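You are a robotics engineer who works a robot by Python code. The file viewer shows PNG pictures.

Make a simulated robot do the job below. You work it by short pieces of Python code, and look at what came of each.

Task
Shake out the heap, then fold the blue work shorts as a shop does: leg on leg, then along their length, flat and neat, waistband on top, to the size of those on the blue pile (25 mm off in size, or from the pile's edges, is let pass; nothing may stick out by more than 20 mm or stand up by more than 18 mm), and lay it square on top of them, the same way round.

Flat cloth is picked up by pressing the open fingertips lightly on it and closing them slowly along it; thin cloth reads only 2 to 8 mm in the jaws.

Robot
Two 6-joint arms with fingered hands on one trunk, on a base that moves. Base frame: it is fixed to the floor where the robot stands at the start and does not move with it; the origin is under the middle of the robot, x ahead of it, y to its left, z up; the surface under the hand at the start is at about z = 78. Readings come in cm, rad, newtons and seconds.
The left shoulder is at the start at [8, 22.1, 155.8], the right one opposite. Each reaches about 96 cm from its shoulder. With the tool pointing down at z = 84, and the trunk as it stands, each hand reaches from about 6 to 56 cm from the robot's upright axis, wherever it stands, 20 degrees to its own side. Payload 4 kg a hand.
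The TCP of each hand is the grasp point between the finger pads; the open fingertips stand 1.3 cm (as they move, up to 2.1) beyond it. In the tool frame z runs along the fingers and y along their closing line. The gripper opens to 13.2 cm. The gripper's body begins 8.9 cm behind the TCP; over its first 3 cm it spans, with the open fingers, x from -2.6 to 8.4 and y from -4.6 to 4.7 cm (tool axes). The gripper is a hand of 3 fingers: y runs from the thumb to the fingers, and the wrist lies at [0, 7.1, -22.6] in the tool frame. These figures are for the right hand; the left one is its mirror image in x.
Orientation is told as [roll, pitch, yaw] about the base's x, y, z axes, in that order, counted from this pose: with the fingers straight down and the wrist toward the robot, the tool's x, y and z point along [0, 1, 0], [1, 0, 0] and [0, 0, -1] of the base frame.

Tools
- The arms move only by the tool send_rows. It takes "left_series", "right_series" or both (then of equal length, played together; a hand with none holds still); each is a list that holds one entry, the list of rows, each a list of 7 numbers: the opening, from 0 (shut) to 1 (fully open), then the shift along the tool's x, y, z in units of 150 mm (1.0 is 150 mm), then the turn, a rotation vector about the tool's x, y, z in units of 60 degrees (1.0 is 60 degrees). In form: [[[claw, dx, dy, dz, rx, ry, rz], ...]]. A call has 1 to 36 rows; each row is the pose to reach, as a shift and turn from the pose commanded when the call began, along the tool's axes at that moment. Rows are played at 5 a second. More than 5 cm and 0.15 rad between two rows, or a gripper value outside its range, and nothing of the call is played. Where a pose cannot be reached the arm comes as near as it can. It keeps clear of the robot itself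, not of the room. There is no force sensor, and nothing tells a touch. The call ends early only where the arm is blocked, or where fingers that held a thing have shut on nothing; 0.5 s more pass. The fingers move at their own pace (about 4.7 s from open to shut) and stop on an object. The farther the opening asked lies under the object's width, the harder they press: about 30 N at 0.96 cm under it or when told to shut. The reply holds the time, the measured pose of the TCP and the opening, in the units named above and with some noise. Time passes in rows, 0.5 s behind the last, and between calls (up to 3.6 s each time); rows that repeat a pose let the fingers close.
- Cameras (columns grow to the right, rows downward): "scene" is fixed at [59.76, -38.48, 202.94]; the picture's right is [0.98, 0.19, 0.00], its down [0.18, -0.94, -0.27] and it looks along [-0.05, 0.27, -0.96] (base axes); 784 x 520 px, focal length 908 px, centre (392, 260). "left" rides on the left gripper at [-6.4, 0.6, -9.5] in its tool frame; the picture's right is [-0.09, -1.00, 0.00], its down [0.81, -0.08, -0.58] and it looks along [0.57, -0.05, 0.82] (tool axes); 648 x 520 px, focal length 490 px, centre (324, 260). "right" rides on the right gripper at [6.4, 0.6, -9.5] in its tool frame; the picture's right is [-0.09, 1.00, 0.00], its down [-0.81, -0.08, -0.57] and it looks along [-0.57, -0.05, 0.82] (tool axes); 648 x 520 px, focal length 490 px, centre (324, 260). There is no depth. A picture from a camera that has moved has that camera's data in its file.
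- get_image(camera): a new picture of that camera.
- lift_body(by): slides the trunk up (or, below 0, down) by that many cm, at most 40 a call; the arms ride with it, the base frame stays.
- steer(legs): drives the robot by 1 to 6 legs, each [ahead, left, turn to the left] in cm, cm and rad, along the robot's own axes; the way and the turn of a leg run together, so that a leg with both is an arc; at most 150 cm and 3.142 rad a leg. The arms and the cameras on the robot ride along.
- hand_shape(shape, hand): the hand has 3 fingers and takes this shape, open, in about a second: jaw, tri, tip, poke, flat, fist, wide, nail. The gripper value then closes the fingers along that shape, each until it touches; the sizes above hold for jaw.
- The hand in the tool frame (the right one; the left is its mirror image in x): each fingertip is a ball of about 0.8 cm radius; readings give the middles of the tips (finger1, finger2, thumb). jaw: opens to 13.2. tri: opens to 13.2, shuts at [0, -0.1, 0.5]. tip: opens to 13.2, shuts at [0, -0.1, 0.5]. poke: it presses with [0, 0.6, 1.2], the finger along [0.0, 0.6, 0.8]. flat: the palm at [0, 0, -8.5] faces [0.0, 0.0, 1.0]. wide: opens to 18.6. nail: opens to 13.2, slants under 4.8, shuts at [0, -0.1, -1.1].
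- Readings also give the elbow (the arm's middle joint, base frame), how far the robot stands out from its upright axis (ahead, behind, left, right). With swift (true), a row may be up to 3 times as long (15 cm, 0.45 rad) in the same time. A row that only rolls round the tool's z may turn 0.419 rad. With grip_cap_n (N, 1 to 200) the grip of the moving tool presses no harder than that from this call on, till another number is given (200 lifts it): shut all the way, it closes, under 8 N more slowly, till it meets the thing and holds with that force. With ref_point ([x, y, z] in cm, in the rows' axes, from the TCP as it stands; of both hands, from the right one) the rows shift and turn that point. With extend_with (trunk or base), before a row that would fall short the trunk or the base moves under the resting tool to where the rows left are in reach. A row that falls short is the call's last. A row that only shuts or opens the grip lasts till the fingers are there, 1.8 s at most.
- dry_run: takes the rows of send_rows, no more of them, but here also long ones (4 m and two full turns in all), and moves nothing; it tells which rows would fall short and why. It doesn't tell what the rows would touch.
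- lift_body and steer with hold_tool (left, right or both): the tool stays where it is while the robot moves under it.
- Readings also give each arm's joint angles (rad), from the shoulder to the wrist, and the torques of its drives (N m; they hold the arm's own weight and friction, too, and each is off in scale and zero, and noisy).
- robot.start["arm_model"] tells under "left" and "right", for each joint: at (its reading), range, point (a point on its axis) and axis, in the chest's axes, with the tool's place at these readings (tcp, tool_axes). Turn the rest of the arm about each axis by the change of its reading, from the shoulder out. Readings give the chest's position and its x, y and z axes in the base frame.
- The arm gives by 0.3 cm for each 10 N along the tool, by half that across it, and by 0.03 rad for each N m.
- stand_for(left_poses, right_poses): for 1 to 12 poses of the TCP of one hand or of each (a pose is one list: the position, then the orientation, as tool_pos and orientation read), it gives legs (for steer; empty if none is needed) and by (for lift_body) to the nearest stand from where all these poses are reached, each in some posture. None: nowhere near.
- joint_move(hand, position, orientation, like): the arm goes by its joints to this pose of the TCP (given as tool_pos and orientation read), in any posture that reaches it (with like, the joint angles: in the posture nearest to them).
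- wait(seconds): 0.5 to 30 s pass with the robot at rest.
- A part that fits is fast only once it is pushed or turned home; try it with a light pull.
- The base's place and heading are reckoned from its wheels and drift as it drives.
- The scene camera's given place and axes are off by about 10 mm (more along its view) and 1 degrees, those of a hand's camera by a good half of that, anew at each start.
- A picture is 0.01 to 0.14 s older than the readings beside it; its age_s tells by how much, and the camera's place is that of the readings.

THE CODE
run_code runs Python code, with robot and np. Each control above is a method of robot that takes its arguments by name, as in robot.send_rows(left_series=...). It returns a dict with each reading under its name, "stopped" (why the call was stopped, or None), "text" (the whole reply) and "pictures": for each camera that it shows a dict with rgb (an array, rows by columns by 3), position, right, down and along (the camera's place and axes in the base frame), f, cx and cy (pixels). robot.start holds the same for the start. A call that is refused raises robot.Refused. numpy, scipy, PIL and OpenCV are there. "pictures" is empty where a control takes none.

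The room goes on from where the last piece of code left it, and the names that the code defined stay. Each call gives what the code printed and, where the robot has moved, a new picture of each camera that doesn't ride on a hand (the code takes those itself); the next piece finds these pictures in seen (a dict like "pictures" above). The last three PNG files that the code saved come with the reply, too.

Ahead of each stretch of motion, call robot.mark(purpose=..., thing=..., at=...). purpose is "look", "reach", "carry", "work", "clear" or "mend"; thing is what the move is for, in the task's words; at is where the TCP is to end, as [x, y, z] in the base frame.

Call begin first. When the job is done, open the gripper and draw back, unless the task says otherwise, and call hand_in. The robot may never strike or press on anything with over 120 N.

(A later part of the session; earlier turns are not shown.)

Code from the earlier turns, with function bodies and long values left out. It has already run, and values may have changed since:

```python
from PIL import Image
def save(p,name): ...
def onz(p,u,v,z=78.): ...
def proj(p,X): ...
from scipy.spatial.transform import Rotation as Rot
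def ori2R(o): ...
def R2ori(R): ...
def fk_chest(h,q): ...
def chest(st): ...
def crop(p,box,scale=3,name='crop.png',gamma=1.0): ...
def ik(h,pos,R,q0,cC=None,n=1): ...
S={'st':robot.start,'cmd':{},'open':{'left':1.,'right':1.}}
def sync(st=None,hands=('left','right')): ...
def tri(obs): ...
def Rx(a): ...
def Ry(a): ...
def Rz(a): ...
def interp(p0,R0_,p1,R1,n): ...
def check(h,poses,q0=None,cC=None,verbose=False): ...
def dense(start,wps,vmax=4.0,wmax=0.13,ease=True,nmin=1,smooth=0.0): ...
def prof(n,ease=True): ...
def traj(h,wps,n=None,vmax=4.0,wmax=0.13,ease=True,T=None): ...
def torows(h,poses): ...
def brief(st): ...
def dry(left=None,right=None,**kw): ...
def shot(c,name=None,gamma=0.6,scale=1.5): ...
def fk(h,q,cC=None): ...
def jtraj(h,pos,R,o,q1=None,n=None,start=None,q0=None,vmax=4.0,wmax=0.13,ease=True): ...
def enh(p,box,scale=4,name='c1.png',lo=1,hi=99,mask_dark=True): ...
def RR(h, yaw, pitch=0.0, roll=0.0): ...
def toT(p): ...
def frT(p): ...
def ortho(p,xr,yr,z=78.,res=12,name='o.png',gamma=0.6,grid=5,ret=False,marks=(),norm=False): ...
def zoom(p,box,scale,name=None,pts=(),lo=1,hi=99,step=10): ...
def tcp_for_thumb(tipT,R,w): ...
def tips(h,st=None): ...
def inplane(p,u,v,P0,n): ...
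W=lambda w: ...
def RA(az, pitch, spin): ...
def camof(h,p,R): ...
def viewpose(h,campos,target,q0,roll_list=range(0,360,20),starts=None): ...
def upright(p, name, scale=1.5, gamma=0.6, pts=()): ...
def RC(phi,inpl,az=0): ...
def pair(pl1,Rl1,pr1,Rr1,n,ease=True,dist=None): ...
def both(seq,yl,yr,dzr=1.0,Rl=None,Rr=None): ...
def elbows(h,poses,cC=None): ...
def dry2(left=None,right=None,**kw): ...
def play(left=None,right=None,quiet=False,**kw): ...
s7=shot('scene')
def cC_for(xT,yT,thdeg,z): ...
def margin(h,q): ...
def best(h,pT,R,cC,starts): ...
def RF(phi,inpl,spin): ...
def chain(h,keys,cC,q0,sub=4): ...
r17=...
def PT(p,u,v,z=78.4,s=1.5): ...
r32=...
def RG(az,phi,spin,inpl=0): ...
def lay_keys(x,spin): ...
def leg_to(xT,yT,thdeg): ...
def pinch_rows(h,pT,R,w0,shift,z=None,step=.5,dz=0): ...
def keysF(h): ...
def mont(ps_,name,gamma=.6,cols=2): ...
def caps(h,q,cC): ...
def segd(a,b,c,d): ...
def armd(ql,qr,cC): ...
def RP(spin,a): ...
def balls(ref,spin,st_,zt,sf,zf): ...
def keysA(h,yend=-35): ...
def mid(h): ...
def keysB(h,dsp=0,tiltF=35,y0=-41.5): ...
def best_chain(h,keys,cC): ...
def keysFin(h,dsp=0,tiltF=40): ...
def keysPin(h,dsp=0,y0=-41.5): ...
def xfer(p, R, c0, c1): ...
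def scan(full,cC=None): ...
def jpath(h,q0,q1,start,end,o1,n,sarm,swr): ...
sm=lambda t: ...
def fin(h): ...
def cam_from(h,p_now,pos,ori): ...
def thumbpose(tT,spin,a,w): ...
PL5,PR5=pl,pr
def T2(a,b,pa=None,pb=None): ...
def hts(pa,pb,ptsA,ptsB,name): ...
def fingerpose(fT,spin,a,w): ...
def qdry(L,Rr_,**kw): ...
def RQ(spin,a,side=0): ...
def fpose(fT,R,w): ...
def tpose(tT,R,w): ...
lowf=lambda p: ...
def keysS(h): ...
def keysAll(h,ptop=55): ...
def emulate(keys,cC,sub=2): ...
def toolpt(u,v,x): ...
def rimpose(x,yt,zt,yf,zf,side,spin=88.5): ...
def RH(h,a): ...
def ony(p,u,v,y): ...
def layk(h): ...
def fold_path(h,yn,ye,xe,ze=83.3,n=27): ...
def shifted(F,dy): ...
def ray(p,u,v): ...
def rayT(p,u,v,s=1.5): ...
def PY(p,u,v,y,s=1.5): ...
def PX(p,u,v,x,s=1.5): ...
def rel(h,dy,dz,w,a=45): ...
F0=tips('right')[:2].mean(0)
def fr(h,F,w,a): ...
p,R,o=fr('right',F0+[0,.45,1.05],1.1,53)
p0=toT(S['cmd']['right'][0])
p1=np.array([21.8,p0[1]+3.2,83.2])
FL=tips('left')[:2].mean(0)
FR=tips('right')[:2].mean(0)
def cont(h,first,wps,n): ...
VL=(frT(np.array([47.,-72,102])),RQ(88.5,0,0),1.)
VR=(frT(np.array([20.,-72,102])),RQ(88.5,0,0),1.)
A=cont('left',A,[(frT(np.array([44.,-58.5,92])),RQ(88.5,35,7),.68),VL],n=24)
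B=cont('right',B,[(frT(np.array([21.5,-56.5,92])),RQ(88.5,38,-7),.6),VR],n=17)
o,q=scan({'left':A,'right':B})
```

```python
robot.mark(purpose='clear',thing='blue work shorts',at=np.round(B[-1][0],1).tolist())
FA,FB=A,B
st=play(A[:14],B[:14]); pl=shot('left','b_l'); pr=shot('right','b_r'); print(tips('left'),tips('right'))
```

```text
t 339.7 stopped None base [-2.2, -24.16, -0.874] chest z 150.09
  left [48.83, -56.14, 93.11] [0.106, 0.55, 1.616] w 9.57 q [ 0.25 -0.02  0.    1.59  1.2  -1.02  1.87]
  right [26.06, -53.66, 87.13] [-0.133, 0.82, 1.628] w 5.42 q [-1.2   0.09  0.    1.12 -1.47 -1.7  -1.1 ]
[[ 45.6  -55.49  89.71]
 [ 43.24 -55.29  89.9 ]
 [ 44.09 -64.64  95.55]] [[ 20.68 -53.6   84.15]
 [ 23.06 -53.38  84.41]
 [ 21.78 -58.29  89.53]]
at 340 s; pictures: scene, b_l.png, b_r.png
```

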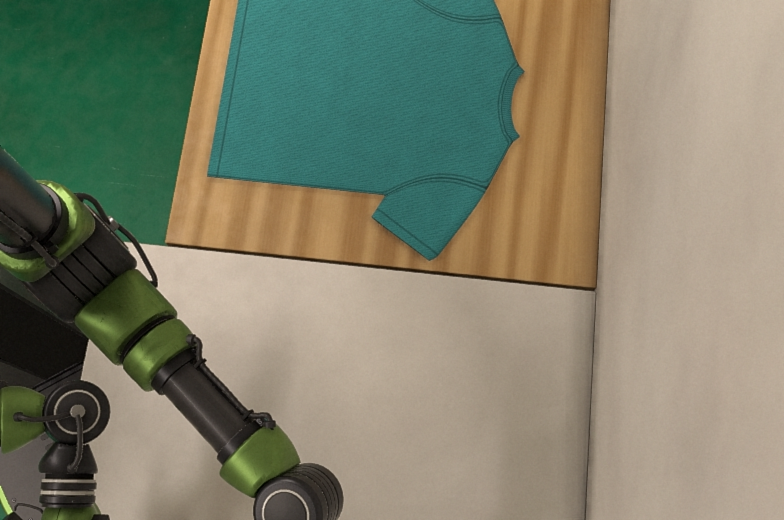

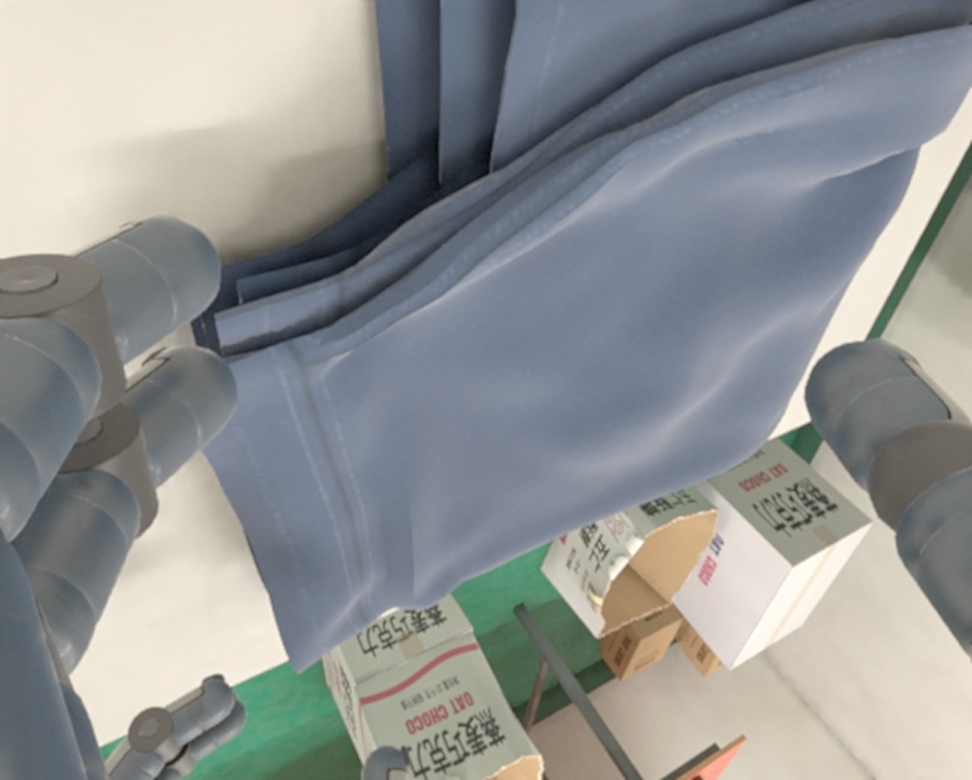

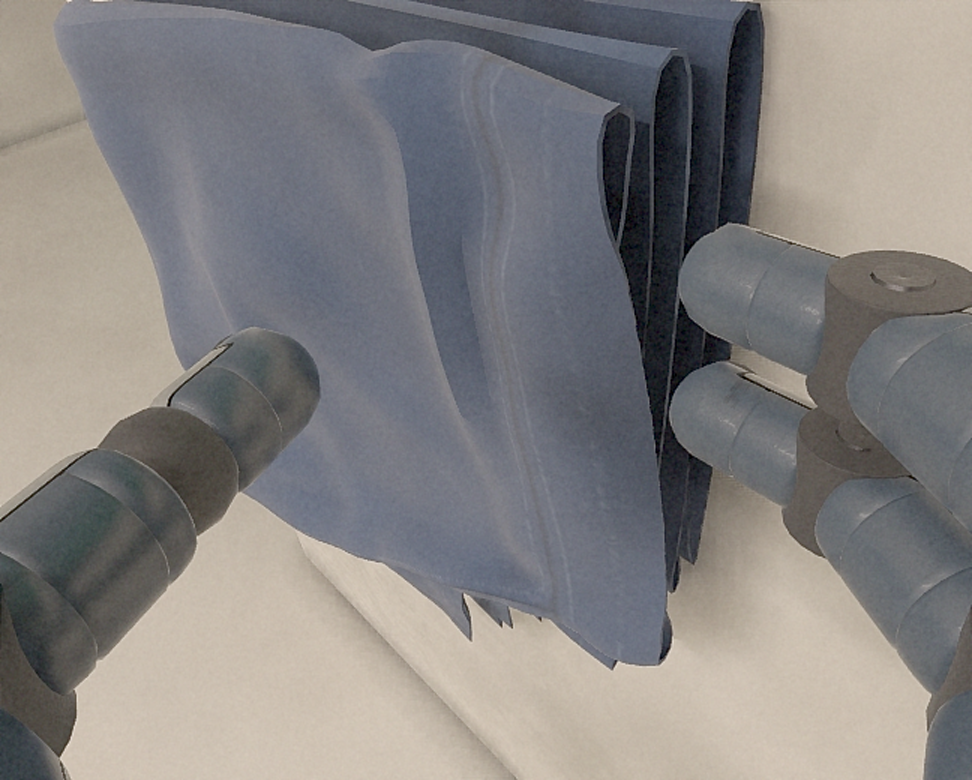

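```python
QL1,QR1=pl,pr
robot.mark(purpose='clear',thing='blue work shorts',at=np.round(FB[-1][0],1).tolist())
st=play(FA[14:],FB[14:]); pl=shot('left','c_l'); pr=shot('right','c_r'); QL2,QR2=pl,pr
```

```text
t 343.5 stopped None base [-2.2, -24.16, -0.874] chest z 150.09
  left [52.45, -68.0, 102.09] [0.0, 0.002, 1.623] w 13.02 q [-0.07  0.48  0.    1.38  0.37 -1.26  2.57]
  right [25.5, -70.14, 102.08] [-0.004, -0.002, 1.623] w 13.2 q [-0.44  0.18  0.    1.83 -0.6  -1.61 -2.21]
at 344 s; pictures: scene, c_l.png, c_r.png
```

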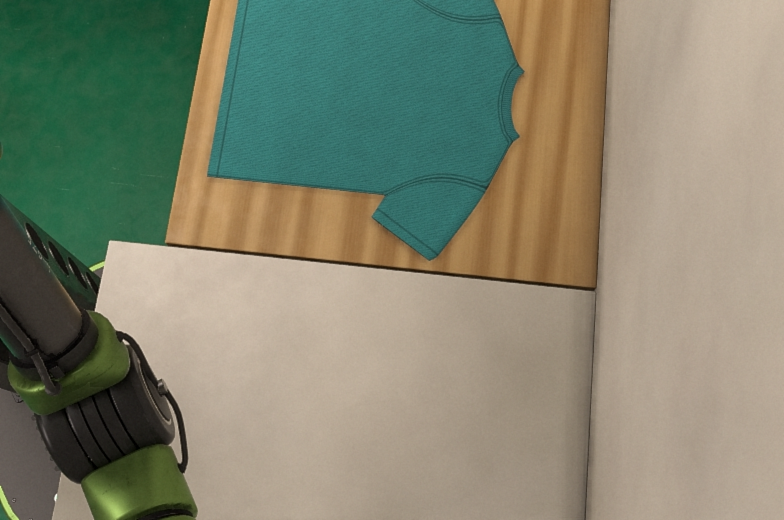

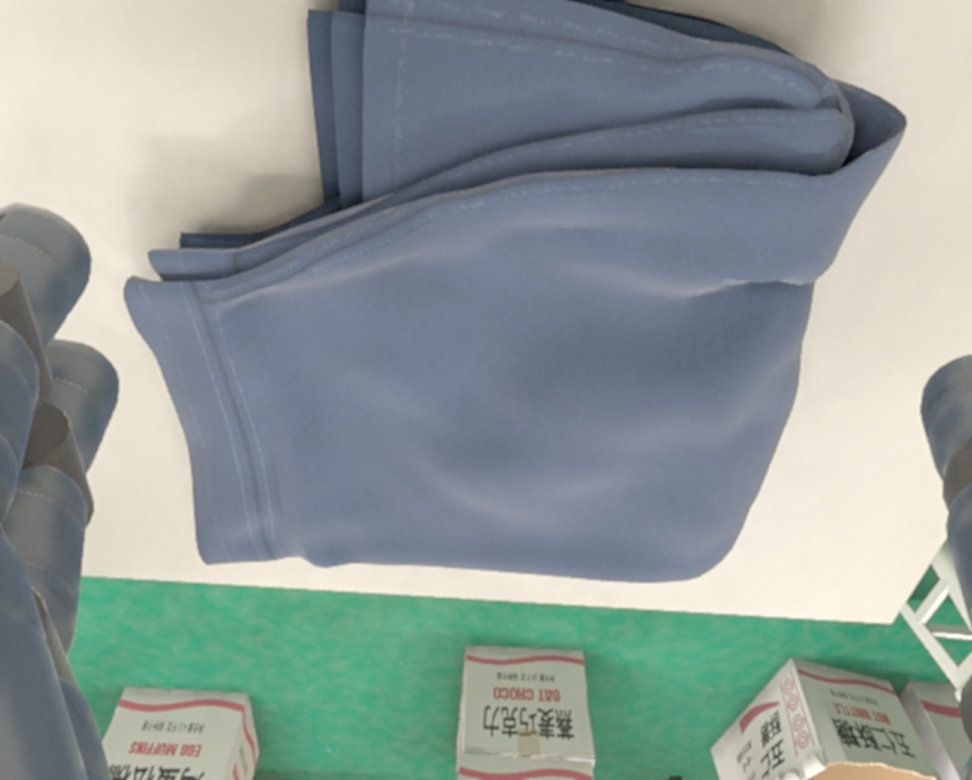

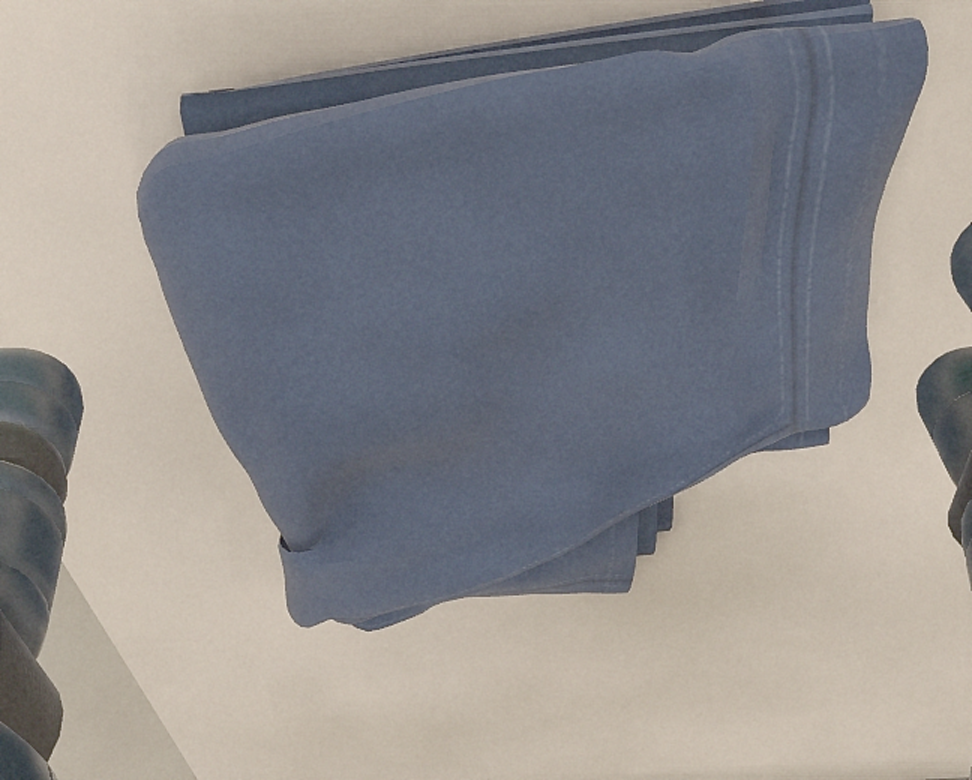

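```python
ortho(pl,(14,56),(-94,-52),z=83.3,res=20,name='ol.png'); ortho(pr,(14,56),(-94,-52),z=83.3,res=20,name='or.png')
a=zoom(pl,(440,0,648,260),3.2,None,step=20); b=zoom(pr,(140,300,348,440),3.2,None,step=20)
Image.fromarray(np.vstack([a,b])).save('z1.png')
```

```text
at 344 s; pictures: ol.png, or.png, z1.png
```

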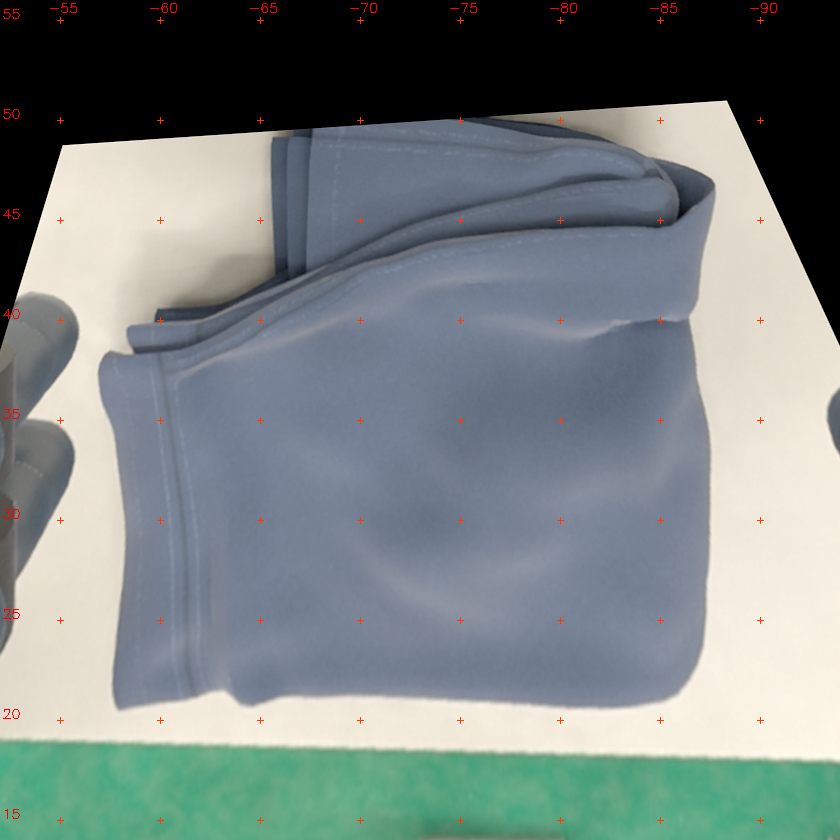

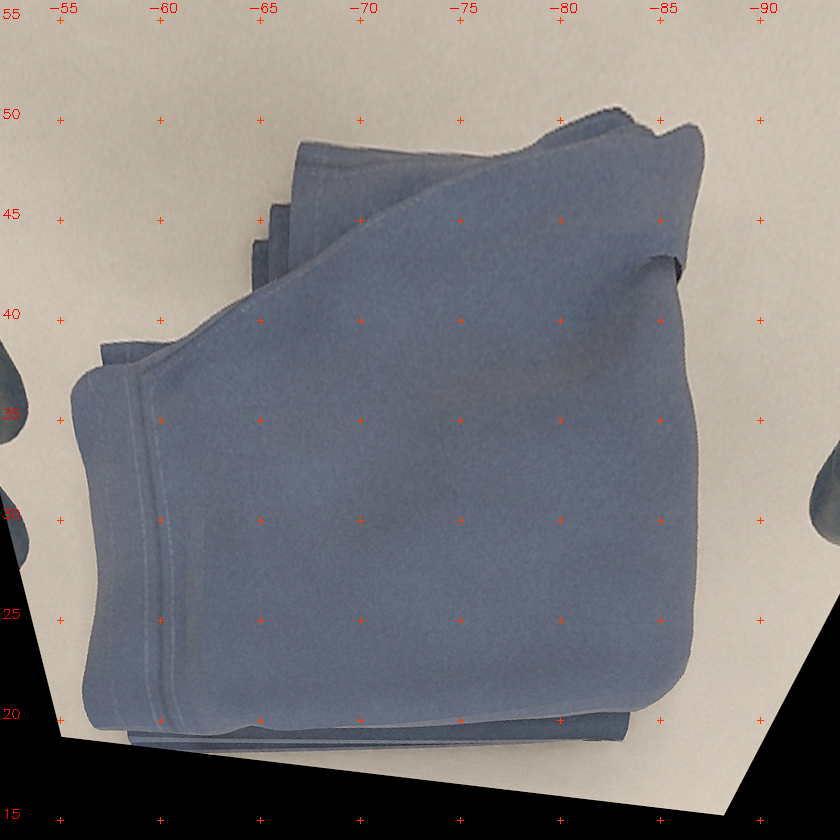

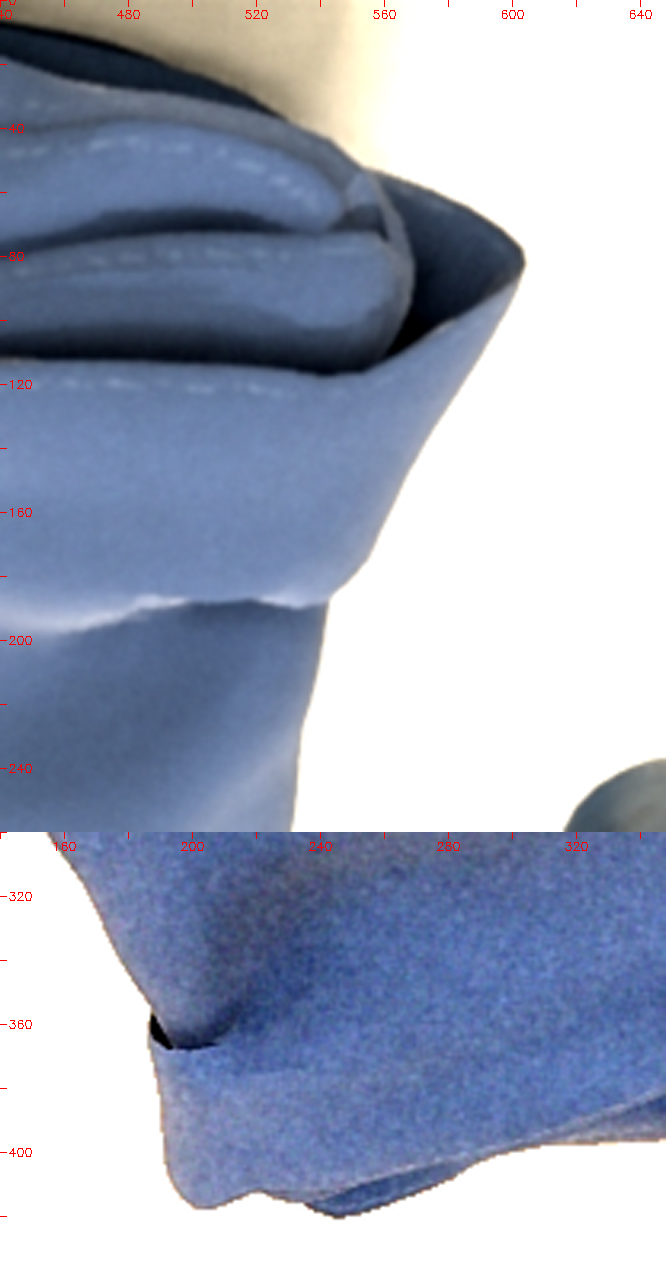

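```python
ortho(r32,(10,80),(-80,-10),z=78.8,res=11,name='m1.png')
ortho(r17,(10,80),(-80,0),z=78.5,res=11,name='m2.png')
ortho(s7,(10,80),(-55,0),z=78.5,res=11,name='m3.png')
```

```text
at 344 s; pictures: m1.png, m2.png, m3.png
```

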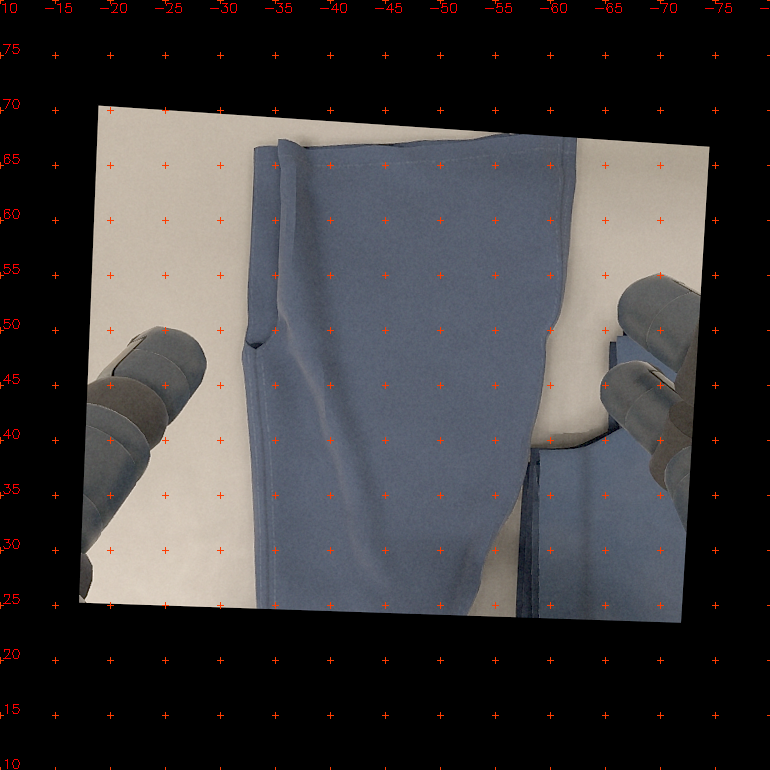

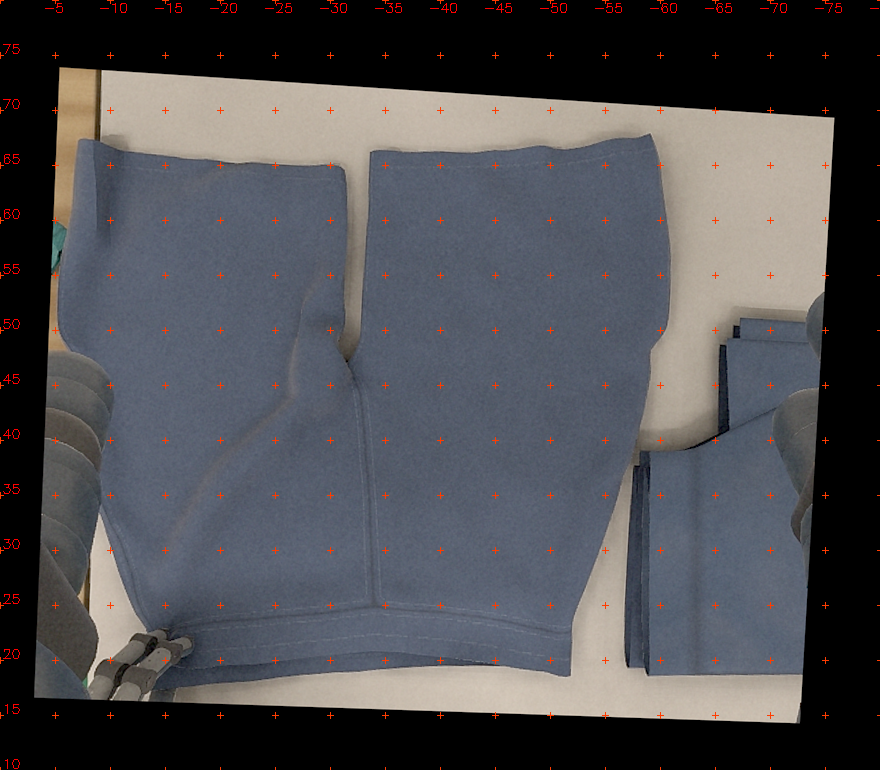

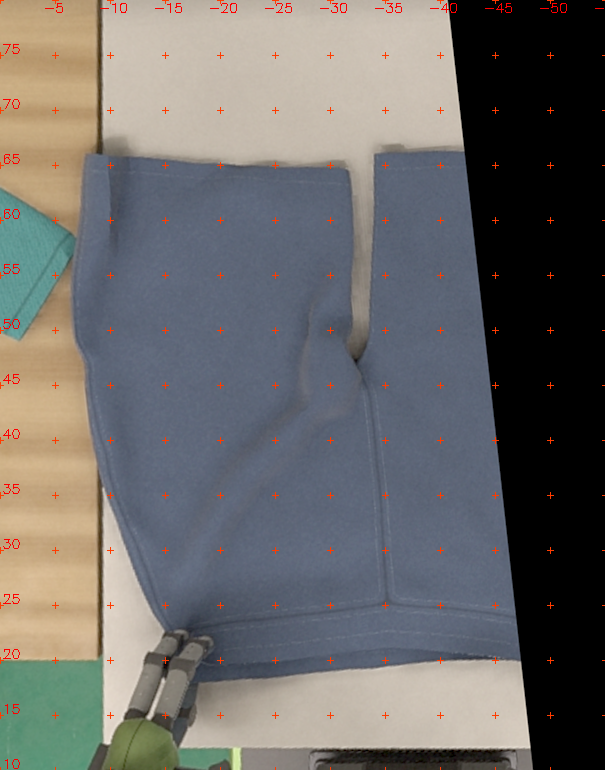

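```python
import linecache
keys=[k_ for k_ in linecache.cache if k_.startswith('<')]
print(len(keys),keys[-5:])
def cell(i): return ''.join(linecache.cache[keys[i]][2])
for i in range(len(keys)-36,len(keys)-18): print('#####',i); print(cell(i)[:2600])
```

```text
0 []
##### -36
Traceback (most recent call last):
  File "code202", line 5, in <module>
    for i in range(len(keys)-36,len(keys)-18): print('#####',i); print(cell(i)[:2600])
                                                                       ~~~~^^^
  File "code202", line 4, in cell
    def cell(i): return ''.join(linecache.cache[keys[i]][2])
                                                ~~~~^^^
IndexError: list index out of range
at 344 s; pictures: none, as the robot has not moved
```

```python
ortho(PR5,(14,56),(-94,-52),z=82.8,res=20,name='or.png'); ortho(PL5,(14,56),(-94,-52),z=82.8,res=20,name='ol.png')
print(PT(PR5,632,575,81.6),PT(PR5,642,515,81.6))
```

```text
[ 49.1  -67.03  81.6 ] [ 44.08 -66.57  81.6 ]
at 344 s; pictures: or.png, ol.png
```

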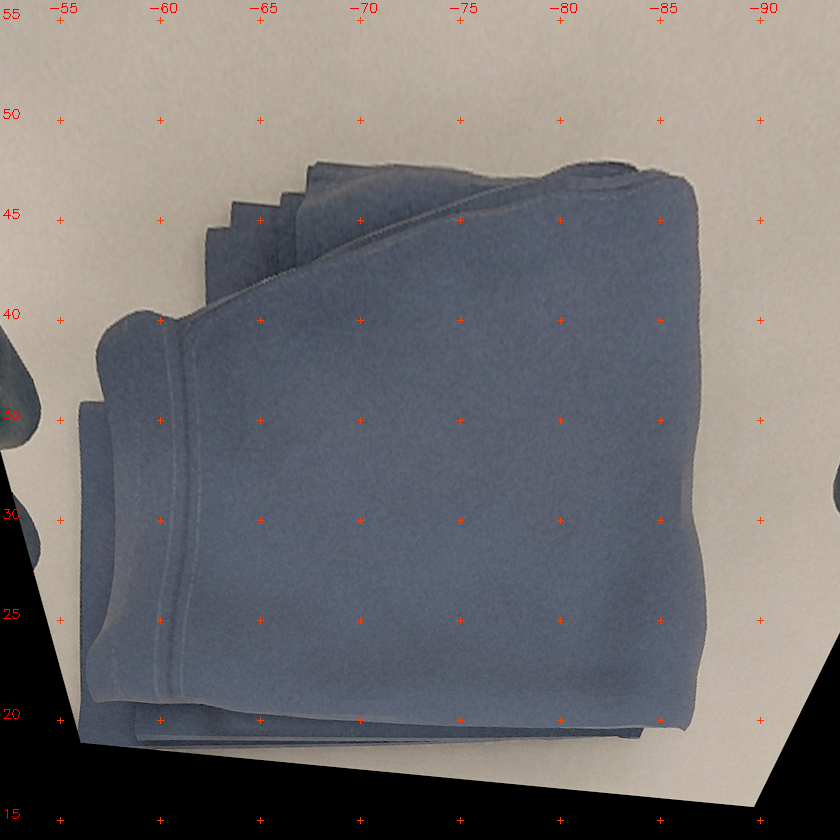

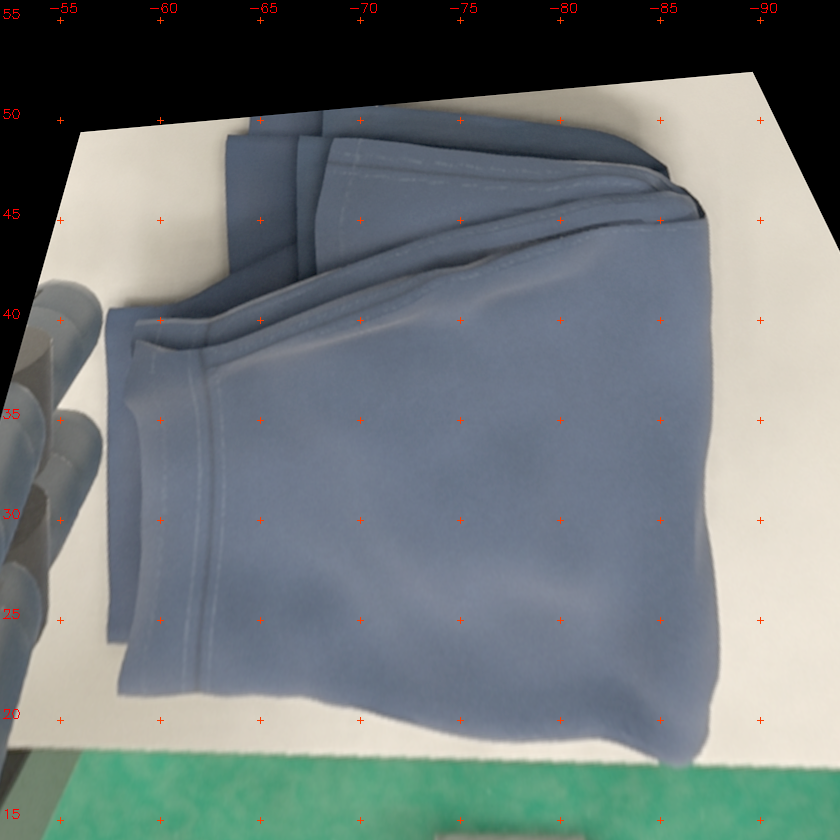

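```python
a=zoom(QR1,(370,0,530,240),4,None,step=20); b=zoom(QR1,(370,240,530,480),4,None,step=20)
Image.fromarray(np.hstack([a,b])).save('z1.png')
a=zoom(QL1,(100,150,260,310),4,None,step=20); b=zoom(QL2,(60,110,220,270),4,None,step=20)
c=zoom(QL1,(120,310,280,470),4,None,step=20); d=zoom(QL2,(80,270,240,430),4,None,step=20)
Image.fromarray(np.vstack([np.hstack([a,b]),np.hstack([c,d])])).save('z2.png')
a=zoom(QR2,(488,0,648,160),4,None,step=20); b=zoom(QR2,(400,250,600,410),4,None,step=20)
Image.fromarray(np.hstack([a,b])).save('z3.png')
```

```text
at 344 s; pictures: z1.png, z2.png, z3.png
```

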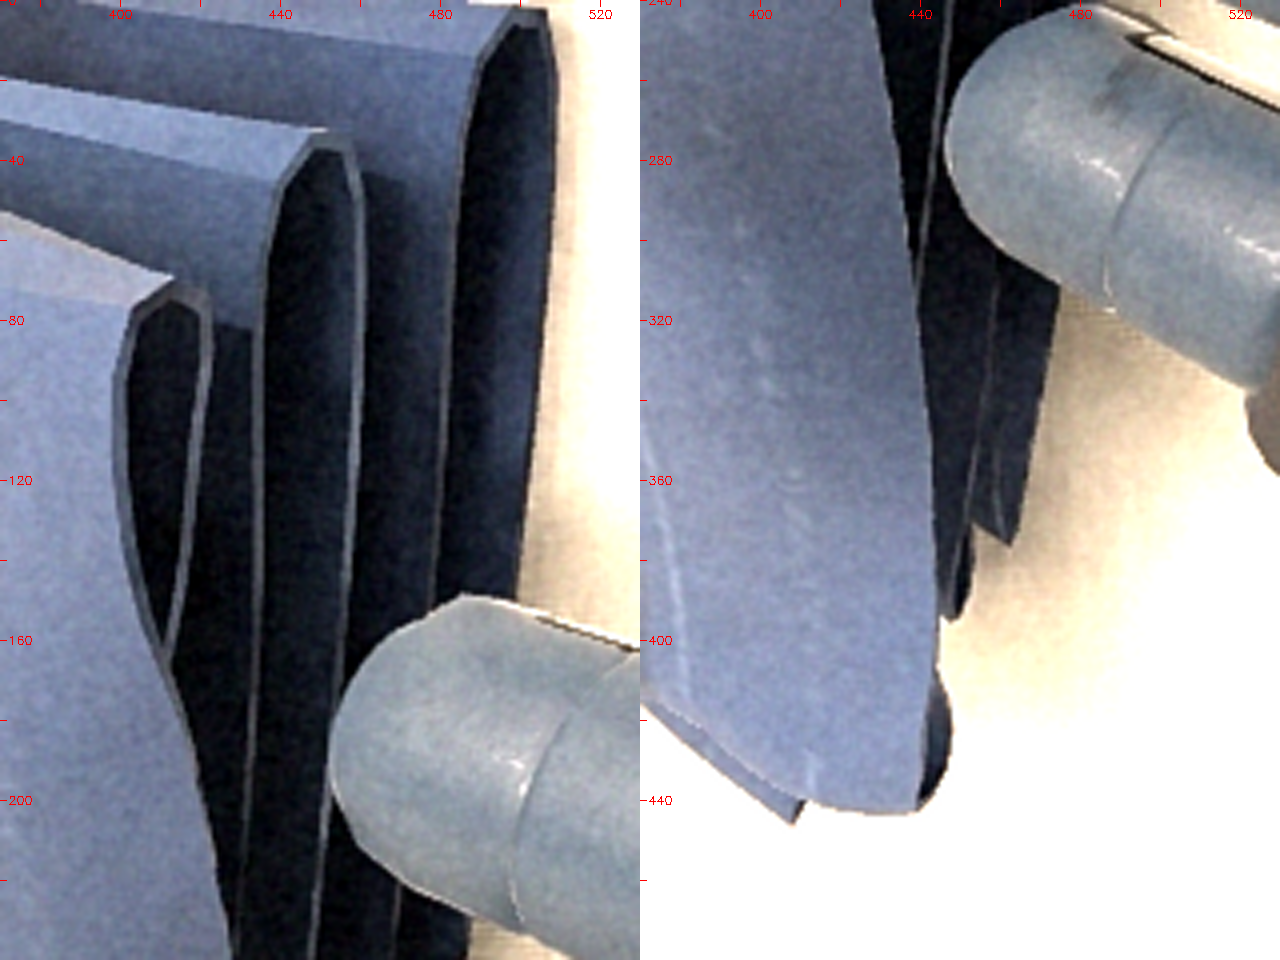

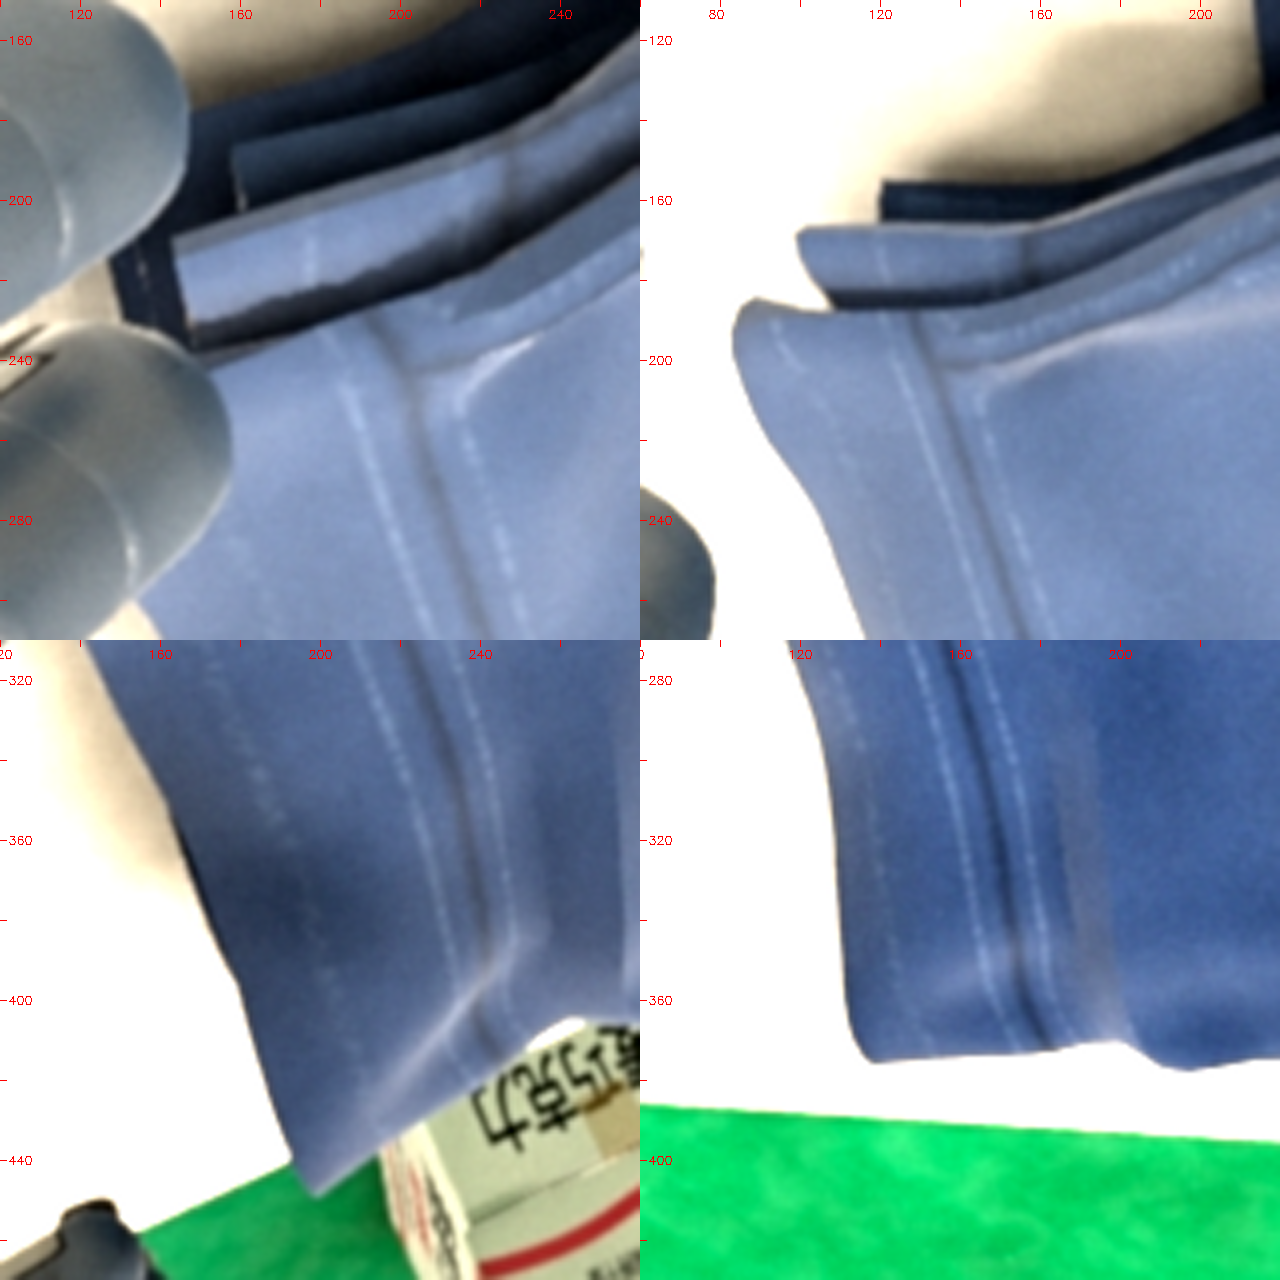

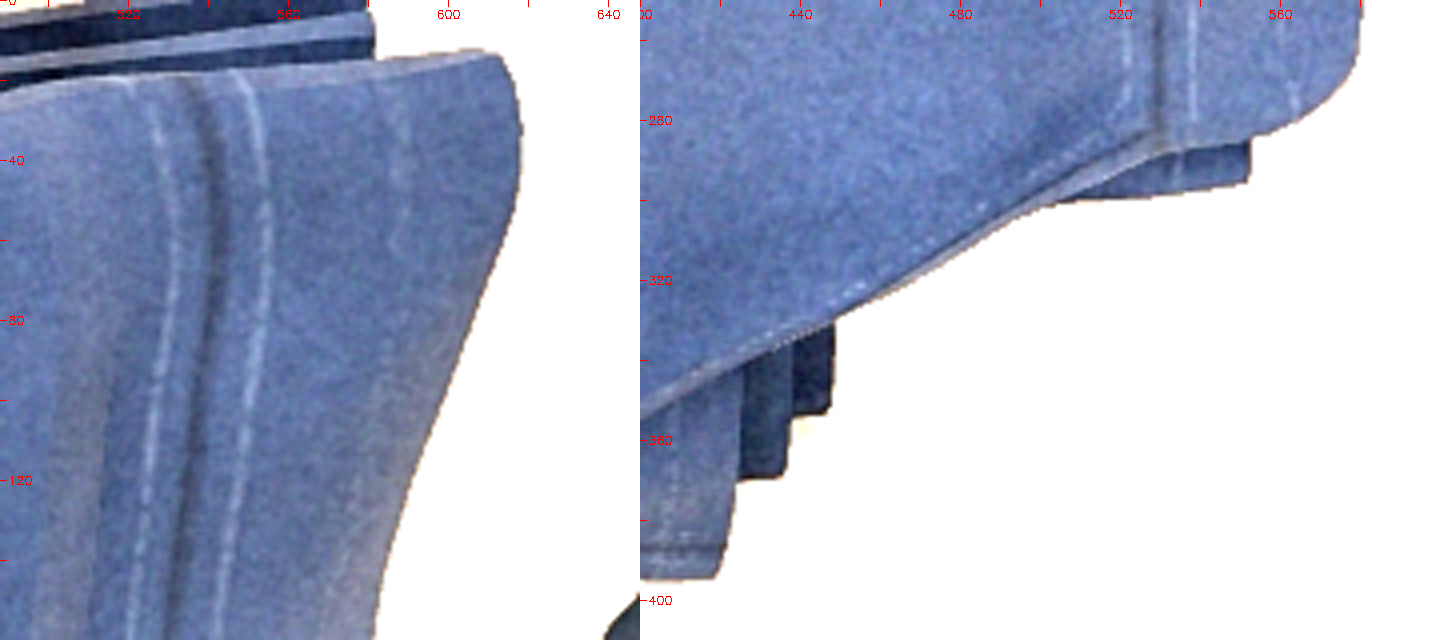

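```python
from scipy.optimize import least_squares
def adj(p,rv,dt=np.zeros(3)):
    M=np.array([p['right'],p['down'],p['along']],float).T; M2=M@Rot.from_rotvec(rv).as_matrix()
    q=dict(p); q['right'],q['down'],q['along']=M2.T; q['position']=np.array(p['position'])+M@dt; return q
OB={'near tip':[('R',QR1,411,71),('R',QR2,612,14),('L',QL1,199,449),('L',QL2,138,375)],
 'inner far':[('R',QR1,408,446),('R',QR2,552,295),('L',QL1,143.5,210),('L',QL2,99.5,168)],
 'pile top far':[('R',QR1,447,395),('L',QL1,158,187),('L',QL2,120.5,156)],
 'pile low hem':[('R',QR2,447.5,353),('L',QL2,205.5,7.5)],
 'seam T':[('R',QR2,522,281),('L',QL1,215,252),('L',QL2,145,209)],
 'crease':[('R',QR2,206,366),('L',QL2,500,188)],
 'ear':[('R',QR2,196,412),('L',QL2,603,82)],
 'outer far':[('R',QR1,439,442),('R',QR2,574,269),('L',QL2,85,189)],
}
WT={'crease':.2,'ear':.3,'outer far':.4}
def solve(x,show=False):
    res=[]
    for n_,obs in OB.items():
        o=[(adj(p,x[0:3],x[3:6]) if c=='L' else adj(p,x[6:9],x[9:12]),u,v) for c,p,u,v in obs]
        A=np.zeros((3,3));b=np.zeros(3)
        for p,u,v in o:
            oo,d=ray(p,u,v); d=d/np.linalg.norm(d); M=np.eye(3)-np.outer(d,d); A+=M; b+=M@oo
        X=np.linalg.solve(A,b); e=np.concatenate([proj(p,X)-[u,v] for p,u,v in o]); res+=list(e*WT.get(n_,1)/1.5)
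        if show: print(n_,np.round(toT(X),2),np.round(e,1))
    return np.r_[res,x[0:3]/.01,x[3:6]/.4,x[6:9]/.004,x[9:12]/.2]
r_=least_squares(solve,np.zeros(12)); XC=r_.x; print(np.round(XC,4)); solve(XC,True);
cL=lambda p:adj(p,XC[0:3],XC[3:6]); cR=lambda p:adj(p,XC[6:9],XC[9:12])
print('pile apex',toT(tri([(cR(QR1),450,33),(cR(QR2),581,6)])[0]))
```

```text
[-0.01  0.01 -0.01 -0.89 -0.05 -0.4   0.01  0.   -0.01 -0.3  -0.1   0.14]
near tip [ 19.19 -56.96  82.96] [-0.4  3.   0.9 -0.7 -0.8 -3.1 -0.1  2.4]
inner far [ 38.86 -56.97  82.29] [ 4.8  0.2 -0.4  1.3  5.3  3.4 -0.3 -1.1]
pile top far [ 38.19 -57.55  79.24] [ -6.9   0.1 -13.4  -0.9   4.7   1.8]
pile low hem [ 48.2  -63.68  78.35] [ 0.5 -0.   0.8  0. ]
seam T [ 36.37 -59.66  83.06] [ 0.8 -1.5  4.1 -2.3 -2.5 -0.1]
crease [ 40.52 -83.13  84.77] [ 8.4 -3.2 11.   2.9]
ear [ 47.14 -86.56  83.93] [-0.3  0.1 -0.4 -0.1]
outer far [ 36.86 -55.54  81.98] [ 2.3 -1.8 -0.4  2.  -0.   1.4]
pile apex [ 19.04 -57.58  80.48]
at 344 s; pictures: none, as the robot has not moved
```

```python
OB.pop('pile top far'); OB.pop('crease')
r_=least_squares(solve,np.zeros(12)); XC=r_.x; print(np.round(np.degrees(XC[0:3]),2),XC[3:6],np.round(np.degrees(XC[6:9]),2),XC[9:]); solve(XC,True);
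print('pile apex',toT(tri([(cR(QR1),450,33),(cR(QR2),581,6)])[0]))
for n_,(p,u,v) in {'QL1 top':(cL(QL1),158,187),'QL2':(cL(QL2),120.5,156),'QR1 a':(cR(QR1),447,395),'QR1 b':(cR(QR1),462,376),'QR1 c':(cR(QR1),453,371)}.items(): print(n_,[np.round(toT(onz(p,u,v,z)),1).tolist() for z in (78.6,79.3,80,80.7)])
q=cR(QR1)
for u,v in [(402,77),(399,100),(403,140),(412,168),(424,210),(430,250),(439,320),(443,370),(443,410),(439,442)]: 
    print('top rim',(u,v),[np.round(toT(onz(q,u,v,z)),1).tolist() for z in (81.5,82.5,83.5)])
for u,v in [(421,77),(421,95),(417,140),(412,166)]: 
    print('low rim',(u,v),[np.round(toT(onz(q,u,v,z)),1).tolist() for z in (81,82,83)])
q=cR(QR2)
for u,v in [(618,30),(616,50),(605,80),(591,120),(583,150),(579,200),(580,245),(579,265)]: 
    print('top rim QR2',(u,v),[np.round(toT(onz(q,u,v,z)),1).tolist() for z in (81.5,82.5,83.5)])
```

```text
[-0.05 -0.81 -0.67] [-0.34  0.11 -0.03] [ 0.58  0.03 -0.47] [-0.14  0.04  0.17]
near tip [ 19.37 -56.83  82.93] [-0.9  3.9  0.9 -0.5 -2.2 -1.8  1.4  2.1]
inner far [ 38.9  -56.93  82.39] [ 1.2 -0.6 -1.1  0.7  0.   2.7 -0.4 -0.8]
pile low hem [ 48.19 -63.65  78.56] [-0.1 -0.1 -0.1 -0. ]
seam T [ 36.45 -59.66  83.24] [-0.2 -1.   2.4 -2.1 -2.4  0.5]
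ear [ 46.98 -86.2   84.3 ] [ 0.6 -0.3  1.1  0.2]
outer far [ 36.95 -55.41  81.99] [ 1.  -1.9 -0.2  1.2 -0.6  0.7]
pile apex [ 19.2  -57.45  80.43]
QL1 top [[37.5, -58.4, 78.6], [37.9, -58.3, 79.3], [38.4, -58.1, 80.0], [38.9, -58.0, 80.7]]
QL2 [[38.0, -56.8, 78.6], [38.4, -57.1, 79.3], [38.7, -57.4, 80.0], [39.0, -57.7, 80.7]]
QR1 a [[38.9, -57.3, 78.6], [37.7, -56.9, 79.3], [36.5, -56.5, 80.0], [35.3, -56.1, 80.7]]
QR1 b [[36.4, -56.6, 78.6], [35.3, -56.2, 79.3], [34.2, -55.8, 80.0], [33.2, -55.5, 80.7]]
QR1 c [[36.5, -57.1, 78.6], [35.4, -56.7, 79.3], [34.3, -56.3, 80.0], [33.2, -55.9, 80.7]]
top rim (402, 77) [[20.2, -58.3, 81.5], [19.7, -57.5, 82.5], [19.2, -56.6, 83.5]]
top rim (399, 100) [[20.9, -58.4, 81.5], [20.4, -57.6, 82.5], [19.8, -56.7, 83.5]]
top rim (403, 140) [[22.2, -58.2, 81.5], [21.5, -57.4, 82.5], [20.8, -56.6, 83.5]]
top rim (412, 168) [[23.1, -57.8, 81.5], [22.3, -57.0, 82.5], [21.6, -56.3, 83.5]]
top rim (424, 210) [[24.6, -57.3, 81.5], [23.7, -56.5, 82.5], [22.8, -55.8, 83.5]]
top rim (430, 250) [[26.2, -56.9, 81.5], [25.1, -56.2, 82.5], [24.1, -55.5, 83.5]]
top rim (439, 320) [[29.5, -56.3, 81.5], [28.1, -55.7, 82.5], [26.8, -55.0, 83.5]]
top rim (443, 370) [[32.4, -55.9, 81.5], [30.8, -55.3, 82.5], [29.2, -54.7, 83.5]]
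top rim (443, 410) [[35.2, -55.7, 81.5], [33.4, -55.1, 82.5], [31.5, -54.5, 83.5]]
top rim (439, 442) [[38.2, -55.8, 81.5], [36.1, -55.1, 82.5], [34.0, -54.5, 83.5]]
low rim (421, 77) [[20.3, -58.0, 81.0], [19.8, -57.2, 82.0], [19.3, -56.4, 83.0]]
low rim (421, 95) [[20.8, -58.0, 81.0], [20.3, -57.2, 82.0], [19.8, -56.4, 83.0]]
low rim (417, 140) [[22.4, -58.1, 81.0], [21.7, -57.3, 82.0], [21.0, -56.5, 83.0]]
low rim (412, 166) [[23.4, -58.2, 81.0], [22.7, -57.4, 82.0], [21.9, -56.7, 83.0]]
top rim QR2 (618, 30) [[20.5, -55.6, 81.5], [20.3, -56.2, 82.5], [20.1, -56.7, 83.5]]
top rim QR2 (616, 50) [[21.6, -55.5, 81.5], [21.4, -56.0, 82.5], [21.1, -56.6, 83.5]]
top rim QR2 (605, 80) [[23.3, -55.8, 81.5], [22.9, -56.3, 82.5], [22.6, -56.8, 83.5]]
top rim QR2 (591, 120) [[25.6, -56.1, 81.5], [25.2, -56.6, 82.5], [24.9, -57.1, 83.5]]
top rim QR2 (583, 150) [[27.6, -56.3, 81.5], [27.1, -56.8, 82.5], [26.7, -57.3, 83.5]]
top rim QR2 (579, 200) [[31.3, -55.8, 81.5], [30.7, -56.4, 82.5], [30.1, -56.9, 83.5]]
top rim QR2 (580, 245) [[35.1, -55.1, 81.5], [34.3, -55.6, 82.5], [33.6, -56.2, 83.5]]
top rim QR2 (579, 265) [[36.9, -54.8, 81.5], [36.1, -55.4, 82.5], [35.3, -56.0, 83.5]]
at 344 s; pictures: none, as the robot has not moved
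```

```python
RE=RQ(88.5,52,0); RLs=RQ(91,42,18)
B=traj('right',[(frT(np.array([20.5,-58,93.])),RQ(88.5,32,0),W(7.5)),fpose(np.array([21.0,-53.2,83.0]),RQ(88.5,49,0),5.2),fpose(np.array([21.0,-55.2,81.0]),RE,4.8)],n=20,T=[7,5,2.5])
A=traj('left',[(frT(np.array([42.,-59,94.])),RQ(89.5,28,10),W(9)),fpose(np.array([35.5,-52.5,82.5]),RLs,6.5)],n=20,T=[7,7.5])
o,q=scan({'left':A,'right':B}); print(np.round(o,2).T)
th=lambda F:[np.round(toT(p+R@np.array([0,-(o_*13.18/2+.9),.42])),1).tolist() for p,R,o_ in F]
print(th(B)[-8:]); print(th(A)[-6:])
if dry2(A,B):
    robot.mark(purpose='mend',thing='blue work shorts (waistband, to shorten the length fold)',at=np.round(B[-1][0],1).tolist())
    st=play(A,B); pl=shot('left','b_l'); pr=shot('right','b_r'); print(tips('left'),tips('right'))
```

```text
[[ 13.39  12.84  12.08  11.04   9.93   8.74   7.5    6.22   4.95   3.89   3.35   3.02   2.93   3.09   3.5    4.15   4.96   5.61   5.82   5.94]
 [  0.     0.     0.     0.     0.     0.     0.     0.     0.     0.     0.     0.     0.     0.     0.     0.     0.     0.     0.     0.  ]
 [  0.03   0.05   0.06   0.06   0.06   0.06   0.06   0.06   0.06   0.06   0.05   0.05   0.05   0.05   0.05   0.05   0.03   0.03   0.02   0.01]
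 [101.59 100.78  99.77  98.76  97.74  96.73  95.72  94.7   93.69  92.64  91.52  90.4   89.28  88.16  87.04  85.92  85.26  84.61  84.09  83.83]]
[[20.6, -59.8, 91.6], [20.7, -59.1, 90.5], [20.8, -58.4, 89.4], [20.9, -57.7, 88.3], [20.9, -58.1, 87.6], [20.9, -58.6, 87.0], [20.9, -59.0, 86.4], [20.9, -59.1, 86.2]]
[[38.4, -60.9, 91.7], [37.7, -60.4, 90.8], [37.1, -59.8, 90.0], [36.4, -59.2, 89.1], [35.9, -58.8, 88.4], [35.6, -58.5, 88.0]]
t 348.7 stopped None base [-2.2, -24.16, -0.874] chest z 150.09
  left [39.94, -52.21, 85.59] [0.311, 0.731, 1.66] w 6.48 q [ 0.32 -0.14  0.    1.35  1.61 -1.14  1.46]
  right [25.28, -54.86, 83.9] [-0.005, 0.908, 1.618] w 4.77 q [-1.18  0.28  0.    0.68 -1.45 -1.79 -0.94]
[[ 36.71 -52.79  82.34]
 [ 34.47 -52.17  82.83]
 [ 35.69 -58.47  88.12]] [[ 19.85 -54.99  80.97]
 [ 22.21 -55.11  81.02]
 [ 20.9  -59.09  86.32]]
at 349 s; pictures: scene, b_l.png, b_r.png
```

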